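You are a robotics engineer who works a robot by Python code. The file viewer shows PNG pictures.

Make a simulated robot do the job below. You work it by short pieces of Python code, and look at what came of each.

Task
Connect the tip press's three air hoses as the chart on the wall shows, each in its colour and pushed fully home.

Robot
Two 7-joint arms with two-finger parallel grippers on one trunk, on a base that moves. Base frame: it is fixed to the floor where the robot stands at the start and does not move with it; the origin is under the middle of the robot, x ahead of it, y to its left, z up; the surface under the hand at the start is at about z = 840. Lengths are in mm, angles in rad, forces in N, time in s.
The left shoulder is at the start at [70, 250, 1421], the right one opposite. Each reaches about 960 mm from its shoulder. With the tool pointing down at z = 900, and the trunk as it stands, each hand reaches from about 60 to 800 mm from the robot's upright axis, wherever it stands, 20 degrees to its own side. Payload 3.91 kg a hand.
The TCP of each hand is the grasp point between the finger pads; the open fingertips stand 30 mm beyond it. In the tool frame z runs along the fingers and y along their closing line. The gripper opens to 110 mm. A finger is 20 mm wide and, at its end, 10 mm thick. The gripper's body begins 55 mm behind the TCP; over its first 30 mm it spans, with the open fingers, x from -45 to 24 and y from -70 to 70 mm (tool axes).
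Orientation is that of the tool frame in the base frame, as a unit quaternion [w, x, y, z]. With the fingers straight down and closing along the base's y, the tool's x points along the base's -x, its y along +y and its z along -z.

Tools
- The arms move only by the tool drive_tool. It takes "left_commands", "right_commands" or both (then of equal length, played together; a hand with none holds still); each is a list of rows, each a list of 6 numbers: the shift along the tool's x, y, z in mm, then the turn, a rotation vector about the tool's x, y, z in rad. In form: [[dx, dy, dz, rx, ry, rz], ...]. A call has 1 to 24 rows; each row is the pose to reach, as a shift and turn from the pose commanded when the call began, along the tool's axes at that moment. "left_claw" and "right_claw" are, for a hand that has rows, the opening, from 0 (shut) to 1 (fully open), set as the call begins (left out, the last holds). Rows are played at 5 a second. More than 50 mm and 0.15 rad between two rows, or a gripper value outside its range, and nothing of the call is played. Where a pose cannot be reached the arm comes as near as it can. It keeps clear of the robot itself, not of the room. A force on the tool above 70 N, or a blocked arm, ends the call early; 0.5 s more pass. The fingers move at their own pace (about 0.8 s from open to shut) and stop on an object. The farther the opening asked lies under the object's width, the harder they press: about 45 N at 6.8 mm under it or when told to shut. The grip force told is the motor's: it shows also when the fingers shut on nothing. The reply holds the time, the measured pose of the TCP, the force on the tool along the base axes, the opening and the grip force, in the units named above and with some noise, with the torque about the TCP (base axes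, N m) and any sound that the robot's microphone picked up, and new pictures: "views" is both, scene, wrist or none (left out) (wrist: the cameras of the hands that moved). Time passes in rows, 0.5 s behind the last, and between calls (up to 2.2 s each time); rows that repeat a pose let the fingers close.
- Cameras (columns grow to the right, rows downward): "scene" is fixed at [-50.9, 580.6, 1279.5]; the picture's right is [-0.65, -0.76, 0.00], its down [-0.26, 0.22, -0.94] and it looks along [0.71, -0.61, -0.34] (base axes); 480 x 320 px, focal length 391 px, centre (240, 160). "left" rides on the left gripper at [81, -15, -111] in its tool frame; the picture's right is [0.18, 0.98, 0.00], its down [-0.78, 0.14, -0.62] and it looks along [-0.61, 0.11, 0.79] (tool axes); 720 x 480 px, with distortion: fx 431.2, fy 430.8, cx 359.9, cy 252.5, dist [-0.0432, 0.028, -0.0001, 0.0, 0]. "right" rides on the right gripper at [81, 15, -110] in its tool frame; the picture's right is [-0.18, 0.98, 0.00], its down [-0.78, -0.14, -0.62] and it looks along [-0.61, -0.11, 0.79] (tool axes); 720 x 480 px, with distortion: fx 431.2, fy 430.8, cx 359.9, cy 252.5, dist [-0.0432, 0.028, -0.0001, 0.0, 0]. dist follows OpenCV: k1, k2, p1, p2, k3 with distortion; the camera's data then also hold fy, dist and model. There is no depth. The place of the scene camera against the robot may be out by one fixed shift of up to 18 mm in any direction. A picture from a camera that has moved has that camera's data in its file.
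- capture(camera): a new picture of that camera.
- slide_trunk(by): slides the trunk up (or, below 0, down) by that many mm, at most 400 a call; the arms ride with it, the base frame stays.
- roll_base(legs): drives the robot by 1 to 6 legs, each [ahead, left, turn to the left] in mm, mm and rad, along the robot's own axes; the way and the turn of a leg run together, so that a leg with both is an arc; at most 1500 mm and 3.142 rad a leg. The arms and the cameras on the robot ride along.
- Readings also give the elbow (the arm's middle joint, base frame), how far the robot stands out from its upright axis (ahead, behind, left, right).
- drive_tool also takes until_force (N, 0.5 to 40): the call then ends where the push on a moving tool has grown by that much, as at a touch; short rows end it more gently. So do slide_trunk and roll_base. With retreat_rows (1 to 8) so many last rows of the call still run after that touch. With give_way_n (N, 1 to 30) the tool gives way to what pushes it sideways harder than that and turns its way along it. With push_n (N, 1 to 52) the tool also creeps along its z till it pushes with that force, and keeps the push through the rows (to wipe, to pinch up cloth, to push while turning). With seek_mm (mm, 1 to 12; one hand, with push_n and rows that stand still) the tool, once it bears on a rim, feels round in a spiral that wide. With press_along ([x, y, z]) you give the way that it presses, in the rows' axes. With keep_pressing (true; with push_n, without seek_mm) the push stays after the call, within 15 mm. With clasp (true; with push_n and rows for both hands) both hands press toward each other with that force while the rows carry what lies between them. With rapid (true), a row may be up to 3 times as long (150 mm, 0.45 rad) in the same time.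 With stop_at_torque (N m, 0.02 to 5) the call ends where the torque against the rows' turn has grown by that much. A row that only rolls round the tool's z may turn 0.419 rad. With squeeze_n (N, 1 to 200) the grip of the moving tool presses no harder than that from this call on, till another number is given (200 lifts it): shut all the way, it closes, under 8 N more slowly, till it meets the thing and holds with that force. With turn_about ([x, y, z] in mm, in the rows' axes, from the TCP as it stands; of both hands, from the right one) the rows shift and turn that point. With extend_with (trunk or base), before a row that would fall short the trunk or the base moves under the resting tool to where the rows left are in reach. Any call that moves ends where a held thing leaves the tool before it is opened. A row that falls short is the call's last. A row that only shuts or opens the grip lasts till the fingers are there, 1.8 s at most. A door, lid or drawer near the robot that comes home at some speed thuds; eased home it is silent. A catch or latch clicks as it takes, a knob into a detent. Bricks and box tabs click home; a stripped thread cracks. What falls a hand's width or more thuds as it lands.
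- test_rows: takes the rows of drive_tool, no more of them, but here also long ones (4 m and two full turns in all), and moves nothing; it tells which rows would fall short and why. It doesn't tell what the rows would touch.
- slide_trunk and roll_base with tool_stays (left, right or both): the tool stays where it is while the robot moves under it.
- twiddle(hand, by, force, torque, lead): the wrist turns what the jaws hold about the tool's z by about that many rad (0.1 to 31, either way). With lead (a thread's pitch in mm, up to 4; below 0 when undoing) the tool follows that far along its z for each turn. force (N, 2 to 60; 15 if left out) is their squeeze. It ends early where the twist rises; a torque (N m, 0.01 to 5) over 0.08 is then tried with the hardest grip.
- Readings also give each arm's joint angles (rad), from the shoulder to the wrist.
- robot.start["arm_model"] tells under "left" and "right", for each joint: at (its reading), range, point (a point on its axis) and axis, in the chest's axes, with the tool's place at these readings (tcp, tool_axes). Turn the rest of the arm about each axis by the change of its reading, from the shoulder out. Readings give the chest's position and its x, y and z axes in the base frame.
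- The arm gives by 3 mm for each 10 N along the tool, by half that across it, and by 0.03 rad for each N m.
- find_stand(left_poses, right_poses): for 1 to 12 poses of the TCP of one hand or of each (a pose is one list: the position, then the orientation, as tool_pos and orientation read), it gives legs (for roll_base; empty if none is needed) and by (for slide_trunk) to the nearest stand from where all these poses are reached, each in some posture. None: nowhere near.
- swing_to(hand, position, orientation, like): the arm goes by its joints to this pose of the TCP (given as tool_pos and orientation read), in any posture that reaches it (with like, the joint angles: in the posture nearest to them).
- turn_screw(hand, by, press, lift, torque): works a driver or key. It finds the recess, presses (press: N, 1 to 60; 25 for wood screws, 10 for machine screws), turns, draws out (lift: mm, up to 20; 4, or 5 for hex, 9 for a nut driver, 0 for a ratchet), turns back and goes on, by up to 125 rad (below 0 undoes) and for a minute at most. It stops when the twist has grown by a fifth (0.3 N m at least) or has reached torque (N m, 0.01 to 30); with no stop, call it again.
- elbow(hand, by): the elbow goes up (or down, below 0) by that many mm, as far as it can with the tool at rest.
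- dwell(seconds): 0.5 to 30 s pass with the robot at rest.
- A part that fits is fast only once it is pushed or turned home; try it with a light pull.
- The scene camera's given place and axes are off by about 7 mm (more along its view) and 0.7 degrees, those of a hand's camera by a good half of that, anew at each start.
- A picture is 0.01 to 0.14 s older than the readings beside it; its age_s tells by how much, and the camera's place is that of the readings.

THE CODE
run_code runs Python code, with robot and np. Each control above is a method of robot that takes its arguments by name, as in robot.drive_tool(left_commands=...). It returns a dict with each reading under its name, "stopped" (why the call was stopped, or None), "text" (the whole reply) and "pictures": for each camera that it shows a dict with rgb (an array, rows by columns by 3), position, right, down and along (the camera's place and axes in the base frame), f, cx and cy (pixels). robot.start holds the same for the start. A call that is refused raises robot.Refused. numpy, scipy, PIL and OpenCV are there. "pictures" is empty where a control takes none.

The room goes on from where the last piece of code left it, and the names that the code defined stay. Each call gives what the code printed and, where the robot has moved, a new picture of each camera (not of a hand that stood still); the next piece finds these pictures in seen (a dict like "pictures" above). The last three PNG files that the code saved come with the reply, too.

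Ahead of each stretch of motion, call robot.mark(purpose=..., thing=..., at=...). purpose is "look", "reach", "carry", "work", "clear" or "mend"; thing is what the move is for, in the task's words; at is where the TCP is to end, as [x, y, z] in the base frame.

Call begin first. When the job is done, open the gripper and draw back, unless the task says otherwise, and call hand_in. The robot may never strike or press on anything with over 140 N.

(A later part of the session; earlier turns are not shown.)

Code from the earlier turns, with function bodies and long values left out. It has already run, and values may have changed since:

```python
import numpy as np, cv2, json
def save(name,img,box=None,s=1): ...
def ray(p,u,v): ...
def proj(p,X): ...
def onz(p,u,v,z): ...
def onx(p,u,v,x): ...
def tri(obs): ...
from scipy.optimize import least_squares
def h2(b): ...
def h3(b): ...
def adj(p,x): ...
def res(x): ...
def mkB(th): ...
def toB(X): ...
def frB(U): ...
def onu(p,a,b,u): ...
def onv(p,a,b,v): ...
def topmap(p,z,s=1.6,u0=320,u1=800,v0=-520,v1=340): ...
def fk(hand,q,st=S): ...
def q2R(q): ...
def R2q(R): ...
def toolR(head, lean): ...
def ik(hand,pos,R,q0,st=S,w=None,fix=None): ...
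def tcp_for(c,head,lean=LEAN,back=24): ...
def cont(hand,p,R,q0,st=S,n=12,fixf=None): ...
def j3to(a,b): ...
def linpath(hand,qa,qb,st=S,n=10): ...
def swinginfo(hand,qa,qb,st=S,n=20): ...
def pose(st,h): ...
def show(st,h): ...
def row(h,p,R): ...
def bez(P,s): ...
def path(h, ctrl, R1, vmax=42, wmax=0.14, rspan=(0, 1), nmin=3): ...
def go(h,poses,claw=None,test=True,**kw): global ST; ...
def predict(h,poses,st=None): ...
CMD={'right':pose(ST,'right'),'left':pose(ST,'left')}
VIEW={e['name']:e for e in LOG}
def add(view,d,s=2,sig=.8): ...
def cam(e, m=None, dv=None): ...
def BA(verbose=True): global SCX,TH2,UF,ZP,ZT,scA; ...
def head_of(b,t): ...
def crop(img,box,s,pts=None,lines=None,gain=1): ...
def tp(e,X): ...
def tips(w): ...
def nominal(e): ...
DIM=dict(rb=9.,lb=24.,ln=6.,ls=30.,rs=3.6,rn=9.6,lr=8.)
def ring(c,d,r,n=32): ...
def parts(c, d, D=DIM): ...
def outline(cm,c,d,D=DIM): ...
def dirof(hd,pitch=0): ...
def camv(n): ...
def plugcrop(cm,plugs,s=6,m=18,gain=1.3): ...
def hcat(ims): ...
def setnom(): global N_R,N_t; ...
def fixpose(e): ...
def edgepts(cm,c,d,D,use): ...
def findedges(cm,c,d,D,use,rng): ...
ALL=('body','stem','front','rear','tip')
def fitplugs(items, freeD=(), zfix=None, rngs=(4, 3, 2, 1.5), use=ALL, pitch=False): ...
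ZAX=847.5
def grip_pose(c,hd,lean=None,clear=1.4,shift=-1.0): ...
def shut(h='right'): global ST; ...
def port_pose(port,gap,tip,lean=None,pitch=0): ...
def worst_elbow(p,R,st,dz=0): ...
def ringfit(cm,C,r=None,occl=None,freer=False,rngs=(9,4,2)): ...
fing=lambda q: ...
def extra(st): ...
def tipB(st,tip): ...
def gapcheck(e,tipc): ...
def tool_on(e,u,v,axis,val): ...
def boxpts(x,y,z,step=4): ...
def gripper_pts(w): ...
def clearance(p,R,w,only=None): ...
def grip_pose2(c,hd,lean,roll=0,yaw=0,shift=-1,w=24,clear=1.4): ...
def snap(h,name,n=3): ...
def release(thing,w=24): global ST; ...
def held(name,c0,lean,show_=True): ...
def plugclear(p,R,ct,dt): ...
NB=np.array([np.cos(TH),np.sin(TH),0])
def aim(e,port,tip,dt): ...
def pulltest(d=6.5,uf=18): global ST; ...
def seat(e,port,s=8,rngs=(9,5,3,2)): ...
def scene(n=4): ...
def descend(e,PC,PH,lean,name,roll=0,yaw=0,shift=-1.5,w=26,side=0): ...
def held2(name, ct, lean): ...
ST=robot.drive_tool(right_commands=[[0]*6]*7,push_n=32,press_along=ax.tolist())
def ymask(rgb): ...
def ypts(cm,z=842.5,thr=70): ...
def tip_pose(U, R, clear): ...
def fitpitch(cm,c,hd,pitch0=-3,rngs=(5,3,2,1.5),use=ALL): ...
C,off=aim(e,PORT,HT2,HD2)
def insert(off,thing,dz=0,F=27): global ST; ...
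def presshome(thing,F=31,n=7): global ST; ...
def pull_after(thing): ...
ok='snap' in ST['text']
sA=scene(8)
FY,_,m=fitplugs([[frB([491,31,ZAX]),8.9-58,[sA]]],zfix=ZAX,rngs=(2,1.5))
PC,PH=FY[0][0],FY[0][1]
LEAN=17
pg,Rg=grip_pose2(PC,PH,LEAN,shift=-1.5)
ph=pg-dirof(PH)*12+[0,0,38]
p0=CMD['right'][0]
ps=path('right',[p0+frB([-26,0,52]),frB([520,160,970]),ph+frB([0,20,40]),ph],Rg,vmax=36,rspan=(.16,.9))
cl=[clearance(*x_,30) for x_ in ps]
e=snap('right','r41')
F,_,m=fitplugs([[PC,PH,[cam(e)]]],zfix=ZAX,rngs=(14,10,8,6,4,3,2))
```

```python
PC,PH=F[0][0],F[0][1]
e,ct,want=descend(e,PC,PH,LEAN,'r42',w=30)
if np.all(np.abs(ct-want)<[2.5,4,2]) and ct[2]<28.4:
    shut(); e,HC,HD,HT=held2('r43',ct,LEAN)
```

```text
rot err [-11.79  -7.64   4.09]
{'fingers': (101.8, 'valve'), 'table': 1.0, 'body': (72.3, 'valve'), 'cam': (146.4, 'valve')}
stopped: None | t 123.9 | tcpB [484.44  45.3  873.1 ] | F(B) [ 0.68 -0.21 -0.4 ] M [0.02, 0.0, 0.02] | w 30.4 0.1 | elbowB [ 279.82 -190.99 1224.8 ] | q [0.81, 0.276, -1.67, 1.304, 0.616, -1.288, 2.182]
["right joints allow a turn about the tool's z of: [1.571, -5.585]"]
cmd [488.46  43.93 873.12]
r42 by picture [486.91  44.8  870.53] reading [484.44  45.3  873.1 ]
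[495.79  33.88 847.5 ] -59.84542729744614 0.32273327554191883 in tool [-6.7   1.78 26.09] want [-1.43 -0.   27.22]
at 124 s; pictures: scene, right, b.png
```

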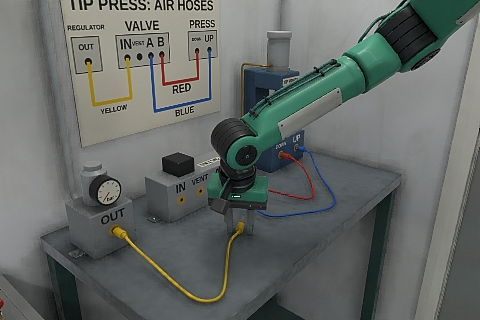

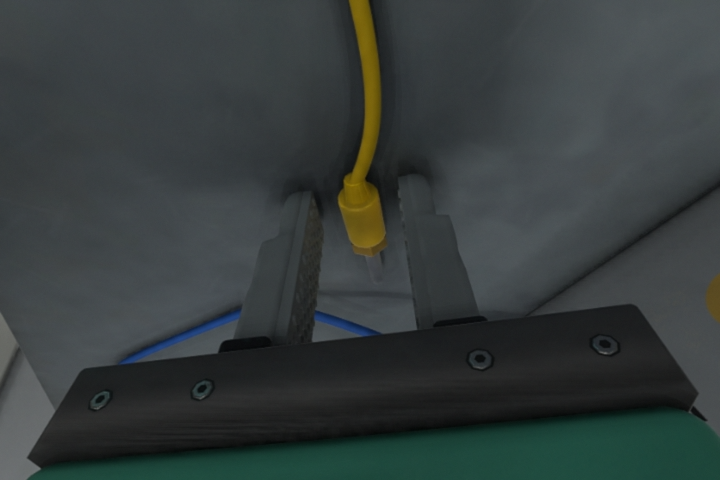

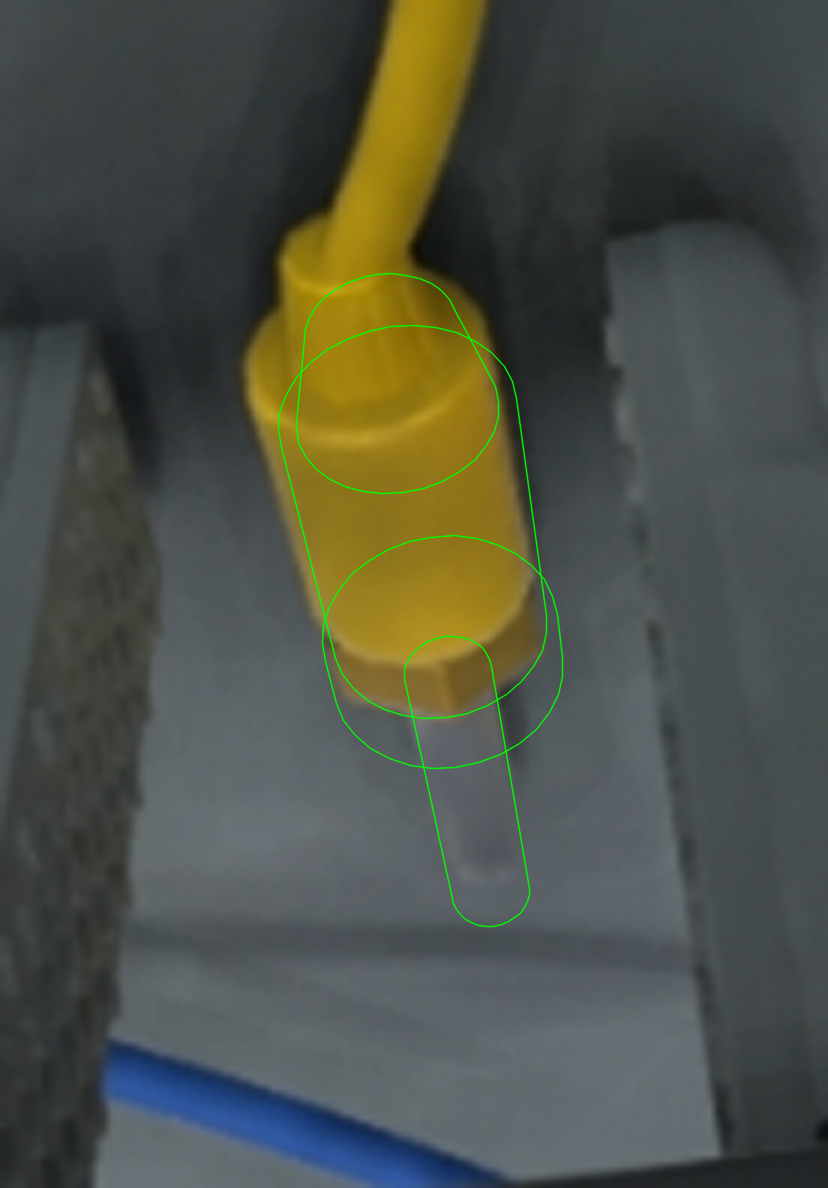

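```python
e=snap('right','r42'); cm=cam(e); pt,Rt=e['pose']; l=np.radians(LEAN); d0=np.array([-np.cos(l),0,np.sin(l)])
c0=np.array([-1.6,0.7,26.8])
def un(z):
    a=l+z[3]; d=np.array([-np.cos(a),z[4],np.sin(a)]); return pt+Rt@z[:3],Rt@d/np.linalg.norm(d)
z0=np.r_[c0,0,0]; z=z0.copy()
for rng in(3,2,1.5):
    tg,nn,ok=findedges(cm,*un(z),DIM,ALL,rng)
    s=least_squares(lambda z:np.r_[(((proj(cm,edgepts(cm,*un(z),DIM,ALL)[0])-tg)*nn).sum(1))[ok]/.5,(z-z0)/[2,2,1,.015,.05]],z,loss='cauchy'); z=s.x
print(z[:3],np.degrees(z[3:]),ok.sum()); save('b.png',plugcrop(cm,[un(z)],6,45))
ct=z[:3]
if abs(ct[0]+1.5)<2.5 and abs(ct[1])<4 and ct[2]<28.4:
    shut(); e,HC,HD,HT=held2('r43',ct,LEAN)
```

```text
r42 by picture [486.91  44.8  870.53] reading [484.44  45.3  873.1 ]
[-0.61  0.98 24.98] [-0.34 -0.26] 49
stopped: None | t 124.4 | tcpB [484.75  45.35 873.1 ] | F(B) [ 0.36  0.35 -0.1 ] M [0.01, -0.02, -0.01] | w 13.3 44.8 | elbowB [ 277.77 -186.01 1222.3 ] | q [0.81, 0.274, -1.67, 1.302, 0.618, -1.288, 2.18]
r43 by picture [487.22  44.87 870.45] reading [484.75  45.35 873.1 ]
held: centre [-1.11  0.   24.76] tip [-45.24   0.    38.26] shift [0.41 0.35]
at 124 s; pictures: scene, right, b.png, a.png
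```

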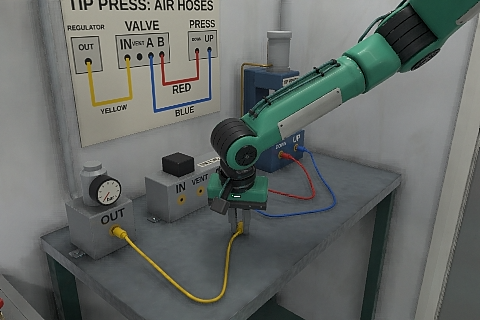

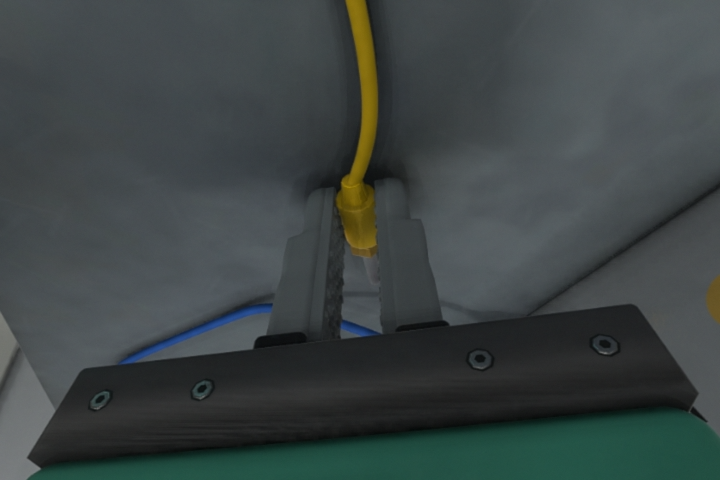

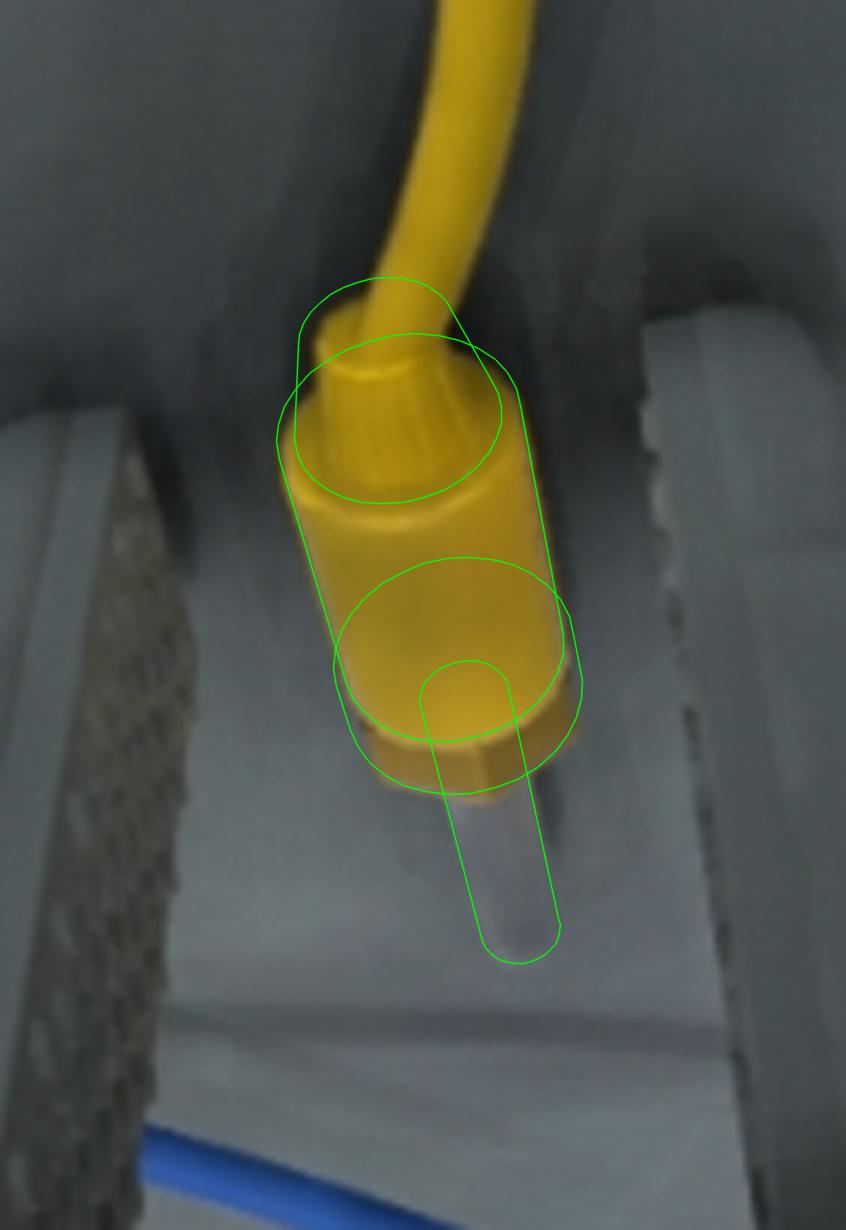

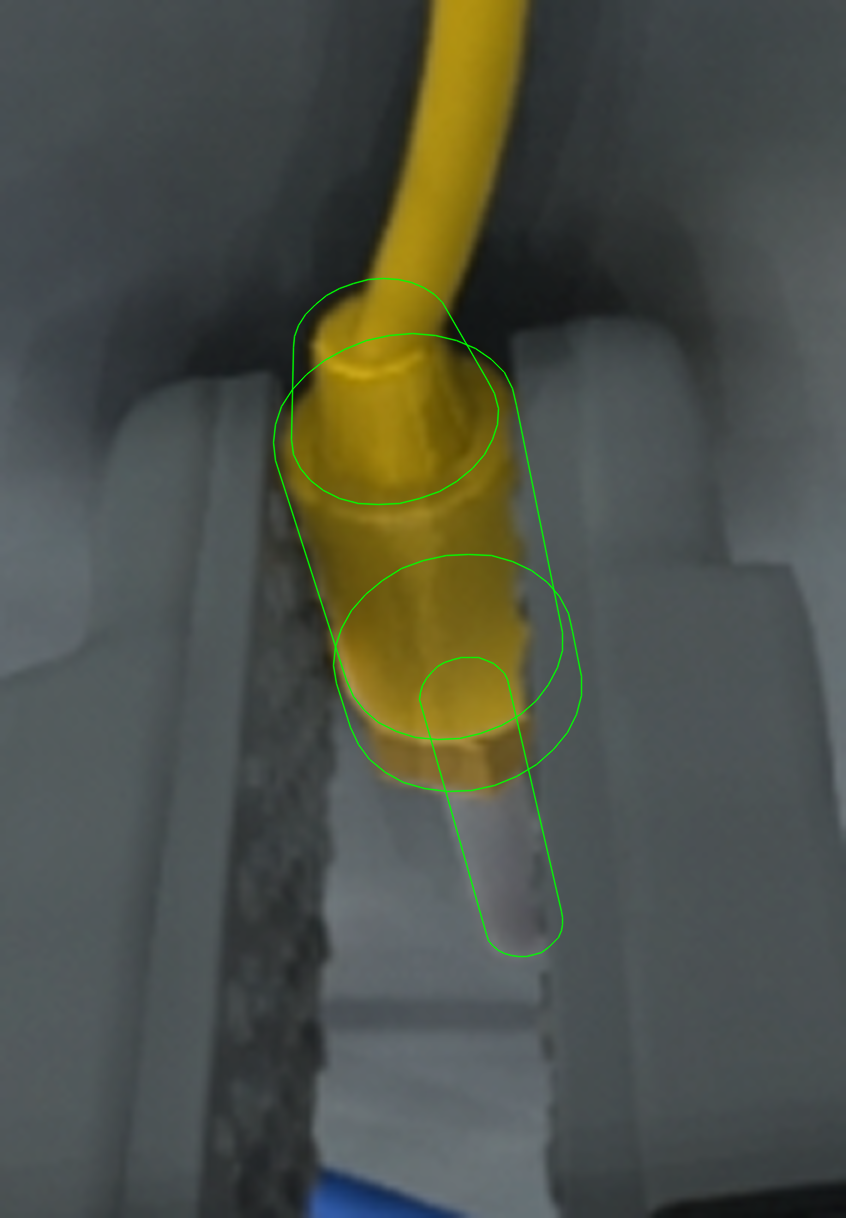

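```python
HC=np.array([-1.75,0,25.8]); HT=HC+HD*46.15
CMD['right']=(e['pose'][0]+[0,0,1.2],e['pose'][1]); p0=CMD['right'][0]
PORT=frB([622.0,78.6,884.8])
p,R=port_pose(PORT,18,HT,lean=LEAN); print(toB(p))
ps=path('right',[p0+frB([3,3,38]),frB([515,78,915]),p],R,vmax=24,rspan=(.08,.85))
cl=[clearance(*x_,13.4) for x_ in ps]; print([min(c_[k][0] for k in('fingers','body','cam')) for c_ in cl],[plugclear(*x_,HC,HD) for x_ in ps])
assert min(plugclear(*x_,HC,HD) for x_ in ps)>12
print('home',clearance(p+NB*49,R,13.4))
robot.mark(purpose='carry',thing='yellow hose, second plug, to valve IN',at=p.tolist())
go('right',ps)
e,HC2,HD2,HT2=held2('r44',HC,LEAN)
C,off=aim(e,PORT,HT2,HD2)
```

```text
[548.63  78.73 908.96]
[73.7, 75.1, 77.0, 78.4, 79.2, 79.3, 79.0, 73.5, 64.9, 55.0] [103.9, 96.6, 87.7, 78.2, 68.2, 58.1, 48.1, 38.5, 28.1, 18.1]
home {'fingers': (6.0, 'valve'), 'table': 37.3, 'body': (16.8, 'solenoid'), 'cam': (119.7, 'valve')}
stopped: None | t 127.0 | tcpB [546.87  78.13 912.2 ] | F(B) [-0.21 -0.68  0.6 ] M [-0.01, 0.0, 0.02] | w 13.3 44.9 | elbowB [ 326.91 -197.96 1285.5 ] | q [1.021, 0.271, -1.868, 1.318, 0.77, -0.934, 1.293]
["right joints allow a turn about the tool's z of: [2.618, -4.712]"]
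r44 by picture [548.26  79.01 909.08] reading [546.87  78.13 912.2 ]
held: centre [-1.73  0.   25.64] tip [-45.87   0.    39.14] shift [-0.06  0.15]
port [622.    79.63 883.94] n 21 port - tip [18.45  0.94 -1.09] plug yaw,pitch [-0.45 -0.04]
at 127 s; pictures: scene, right, a.png, b.png
```

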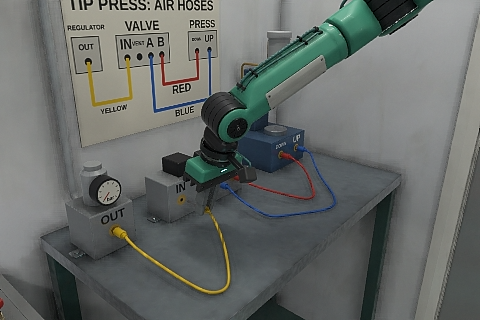

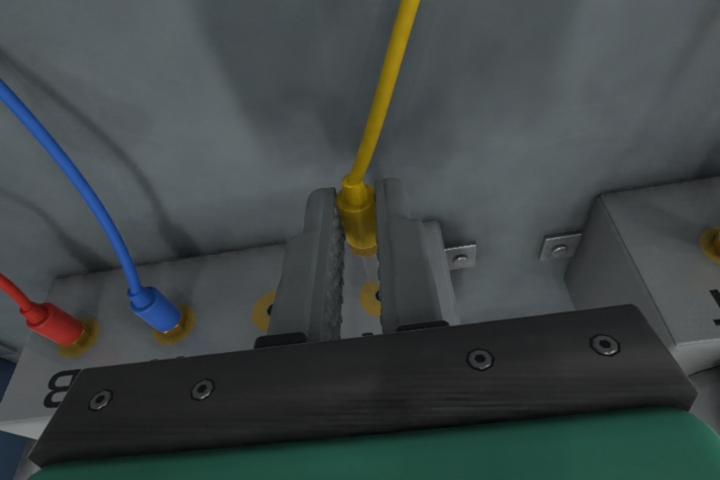

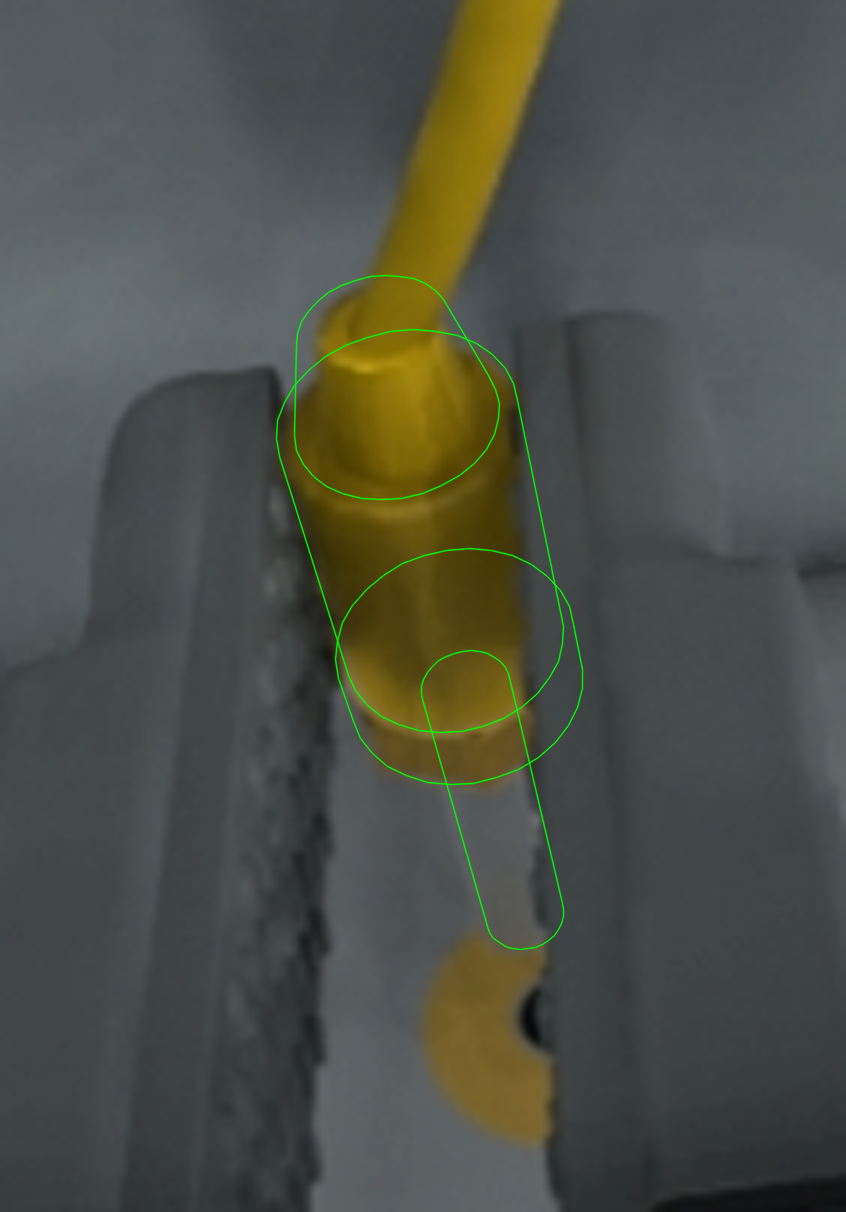

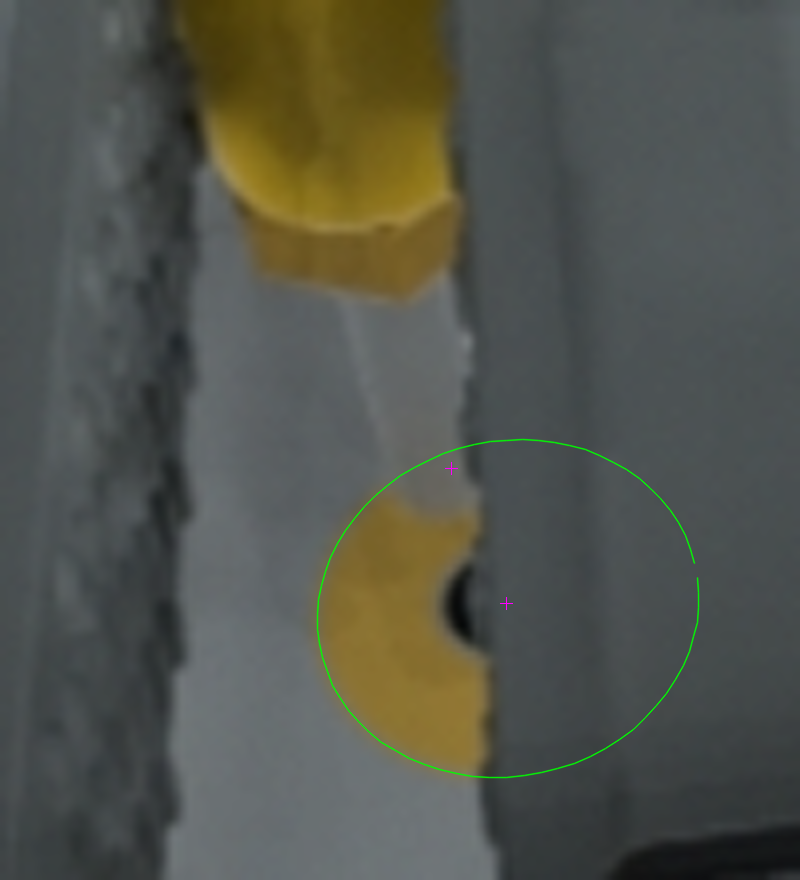

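```python
insert(off+[0,.4,0],'yellow hose, second plug, into valve IN',dz=.5,F=32)
ok='snap' in ST['text']; names=['r45']; e=snap('right','r45')
if ok:
    robot.mark(purpose='work',thing='yellow hose at valve IN, light pull check',at=(CMD['right'][0]-NB*1).tolist())
    pulltest(6.5); e=snap('right','r47'); names.append('r47')
elif toB(ST['right_tool_pos'])[0]>580:
    presshome('yellow hose, second plug, home into valve IN'); ok='snap' in ST['text']; e=snap('right','r46'); names.append('r46')
    if ok: pull_after('yellow hose at valve IN, light pull check'); e=snap('right','r47'); names.append('r47')
save('a.png',hcat([crop(VIEW[n]['pic']['rgb'],(320,160,410,300),6,gain=1.5) for n in names]))
```

```text
stopped: None | t 127.7 | tcpB [561.85  76.8  909.8 ] | F(B) [-0.85 -0.27 -0.5 ] M [0.02, 0.01, 0.02] | w 13.3 44.6 | elbowB [ 329.99 -191.86 1287.2 ] | q [1.023, 0.25, -1.857, 1.267, 0.799, -0.922, 1.253]
["right joints allow a turn about the tool's z of: [2.618, -4.538]"]
stopped: stopped in row 2 (right hand): it sank and bears again, or is held from two sides; the commanded pose is now the measured one | t 134.1 | tcpB [598.18  78.7  910.3 ] | F(B) [-9.98  0.25  0.9 ] M [-0.05, 0.2, -0.06] | w 13.4 45.2 | elbowB [ 343.71 -154.64 1283.8 ] | q [1.03, 0.157, -1.798, 1.045, 1.021, -0.963, 0.995]
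['the right tool went since the first touch: [21.3, 3.1, 1.4]', 'heard: snap', 'stopped in row 2 (right hand): it sank and bears again, or is held from two sides; the commanded pose is now the measured one']
went [51.31  0.57 -1.9 ] expected [48.45  1.34 -1.09]
r45 by picture [600.18  80.6  910.45] reading [598.18  78.7  910.3 ]
stopped: None | t 135.3 | tcpB [597.85  78.55 909.8 ] | F(B) [ 9.19  1.8  -3.3 ] M [0.07, -0.08, 0.09] | w 13.4 44.2 | elbowB [ 341.47 -157.32 1288.3 ] | q [1.03, 0.168, -1.799, 1.068, 0.998, -0.956, 1.016]
[] moved [-0.33 -0.15 -0.5 ]
r47 by picture [598.53  79.83 909.13] reading [597.85  78.55 909.8 ]
at 135 s; pictures: scene, right, a.png
```

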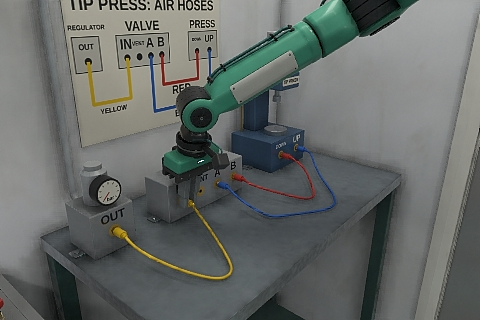

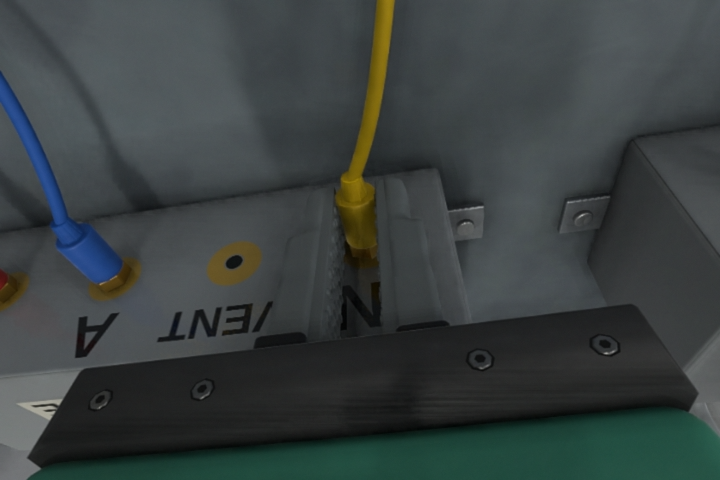

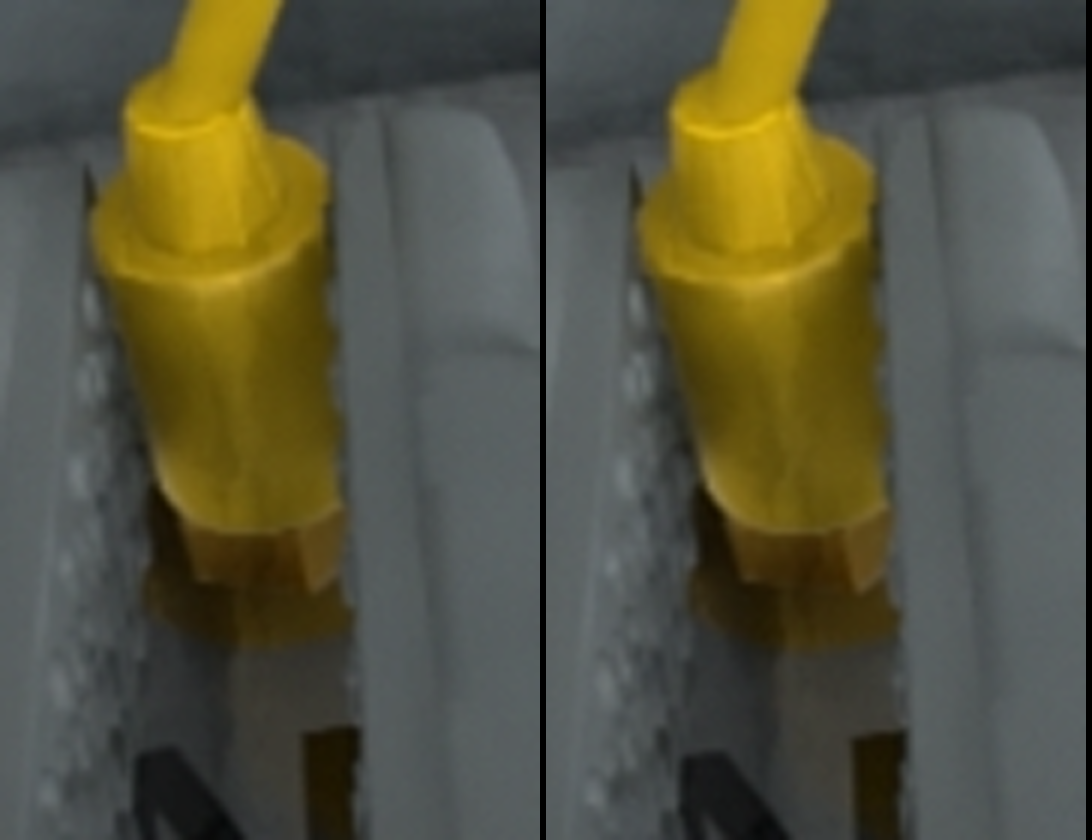

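```python
release('yellow hose at valve IN',45)
p0,R0=CMD['right']; pf=frB([500,78,1030])
ps=path('right',[p0+frB([-14,0,60]),pf],R0,vmax=38)
robot.mark(purpose='clear',thing='the three air hoses',at=pf.tolist())
go('right',ps,claw=1.0)
e=snap('right','r48'); sA=scene(10)
save('a.png',sA['rgb'],(50,110,370,310),4.5)
save('b.png',hcat([crop(sA['rgb'],b,9,gain=1.4) for b in[(100,215,145,250),(168,165,258,215),(270,138,320,170)]]))
save('c.png',e['pic']['rgb'],None,2)
```

```text
stopped: None | t 136.8 | tcpB [598.55  79.15 910.  ] | F(B) [-0.41 -0.04 -0.2 ] M [0.02, 0.02, -0.01] | w 45.7 0.1 | elbowB [ 343.11 -157.18 1286.8 ] | q [1.028, 0.161, -1.796, 1.052, 1.007, -0.958, 1.002]
stopped: None | t 138.5 | tcpB [ 499.67   76.62 1027.3 ] | F(B) [ 0.58 -0.19 -0.2 ] M [0.01, 0.05, -0.02] | w 109.6 0.1 | elbowB [ 334.6  -245.83 1339.4 ] | q [1.159, 0.393, -1.801, 1.688, 0.918, -1.215, 1.326]
["right joints allow a turn about the tool's z of: [2.793, -4.712]"]
r48 by picture [ 501.78   79.14 1026.41] reading [ 499.67   76.62 1027.3 ]
at 138 s; pictures: scene, right, a.png, b.png, c.png
```

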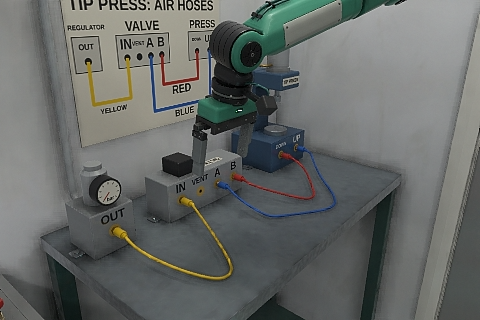

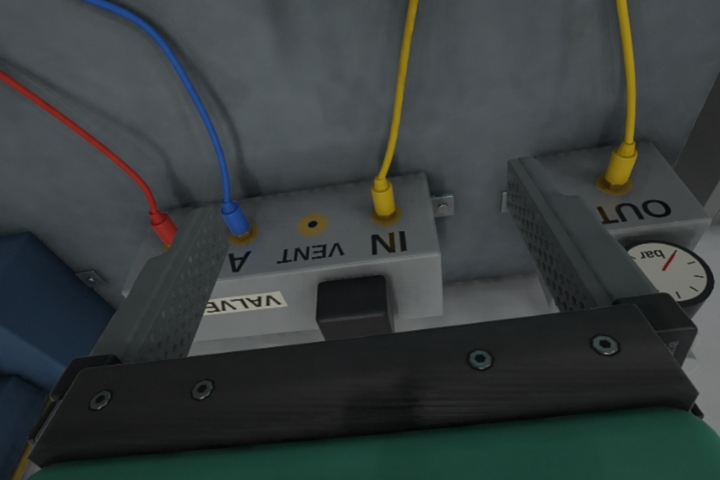

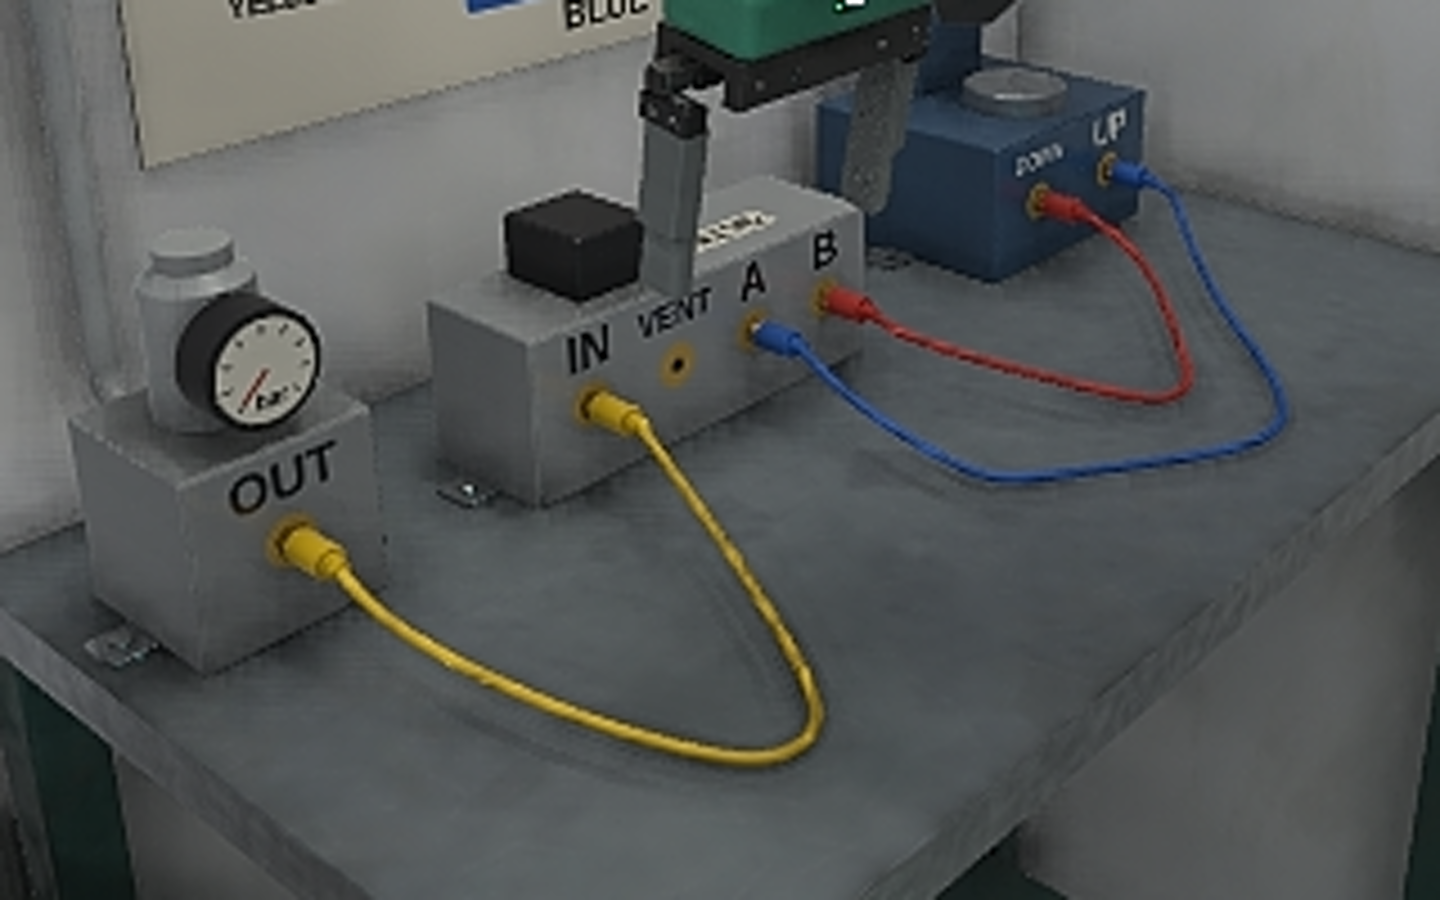

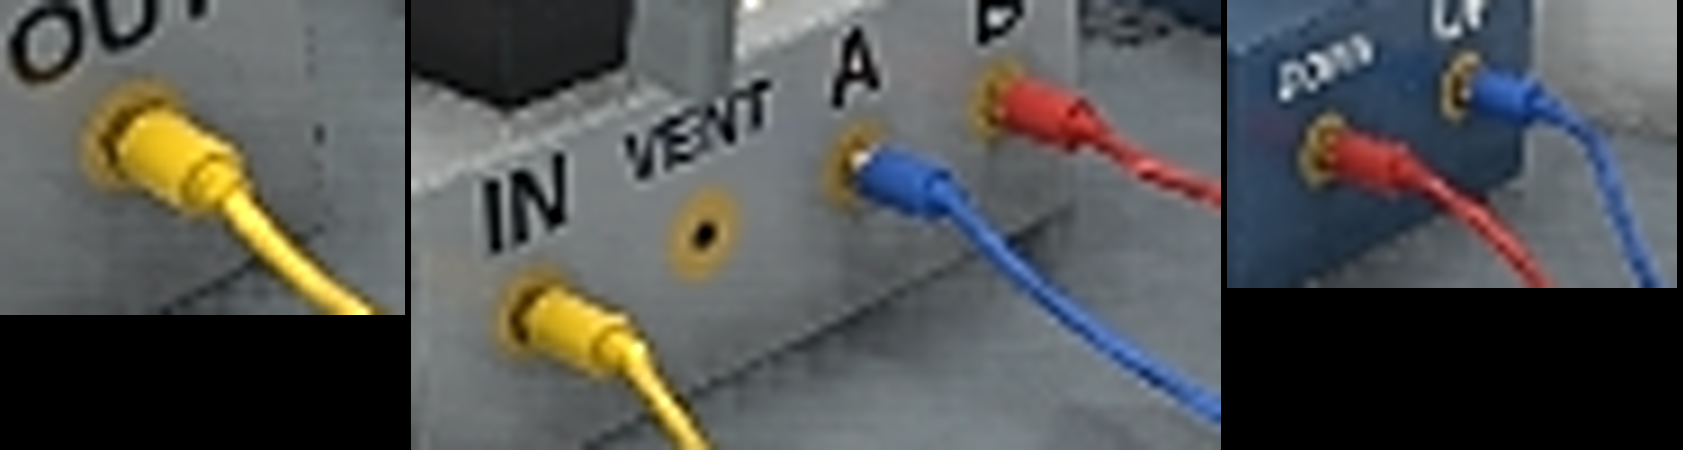

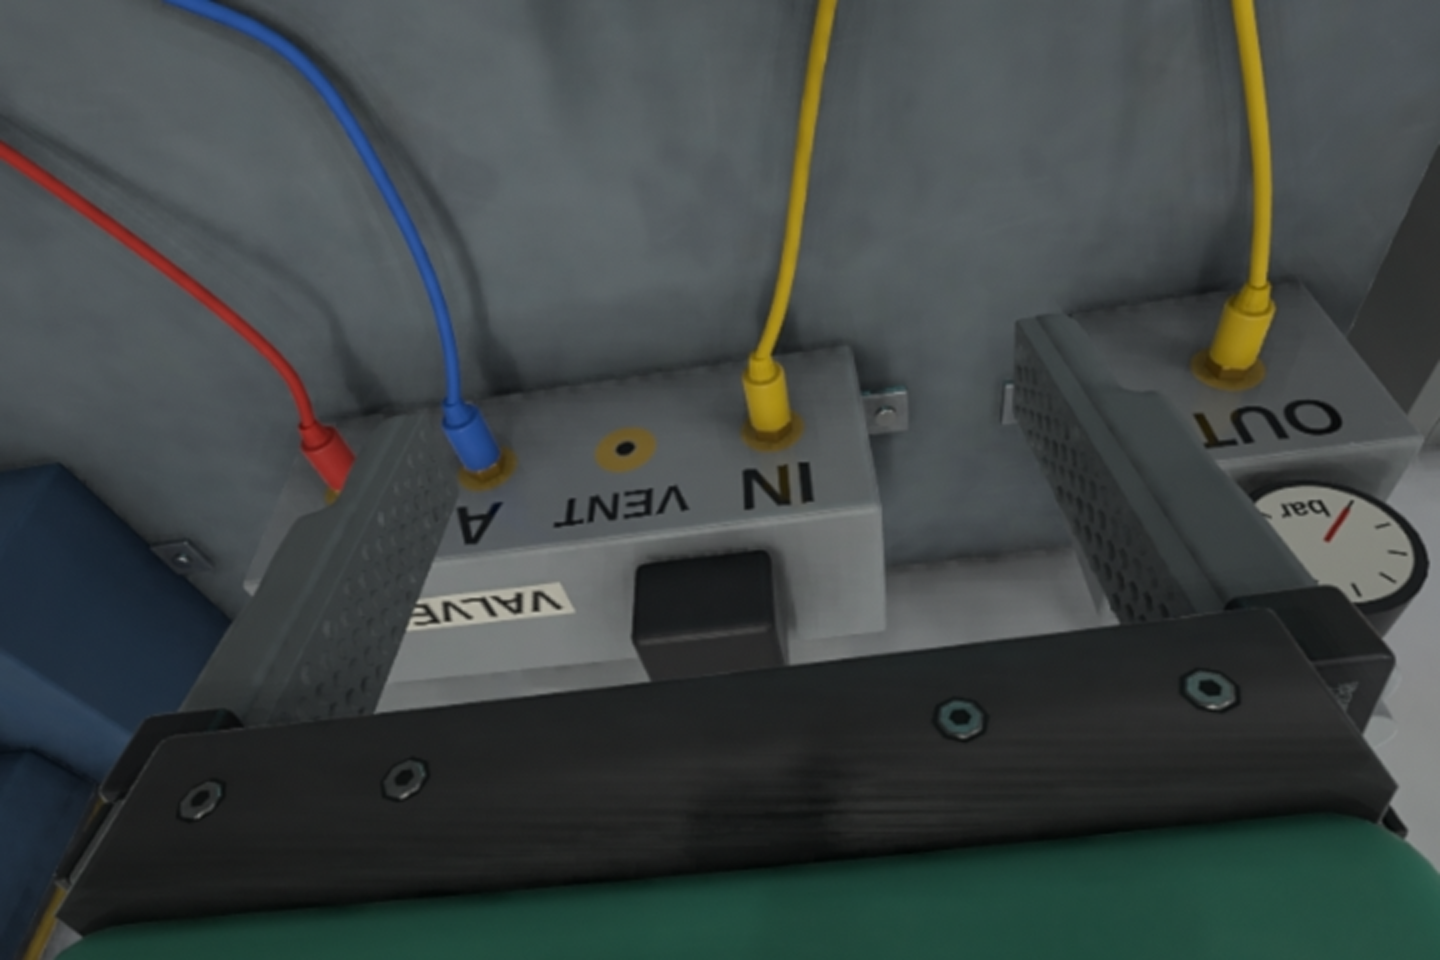

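Request:
hand_in()

```text
Handed in.
```

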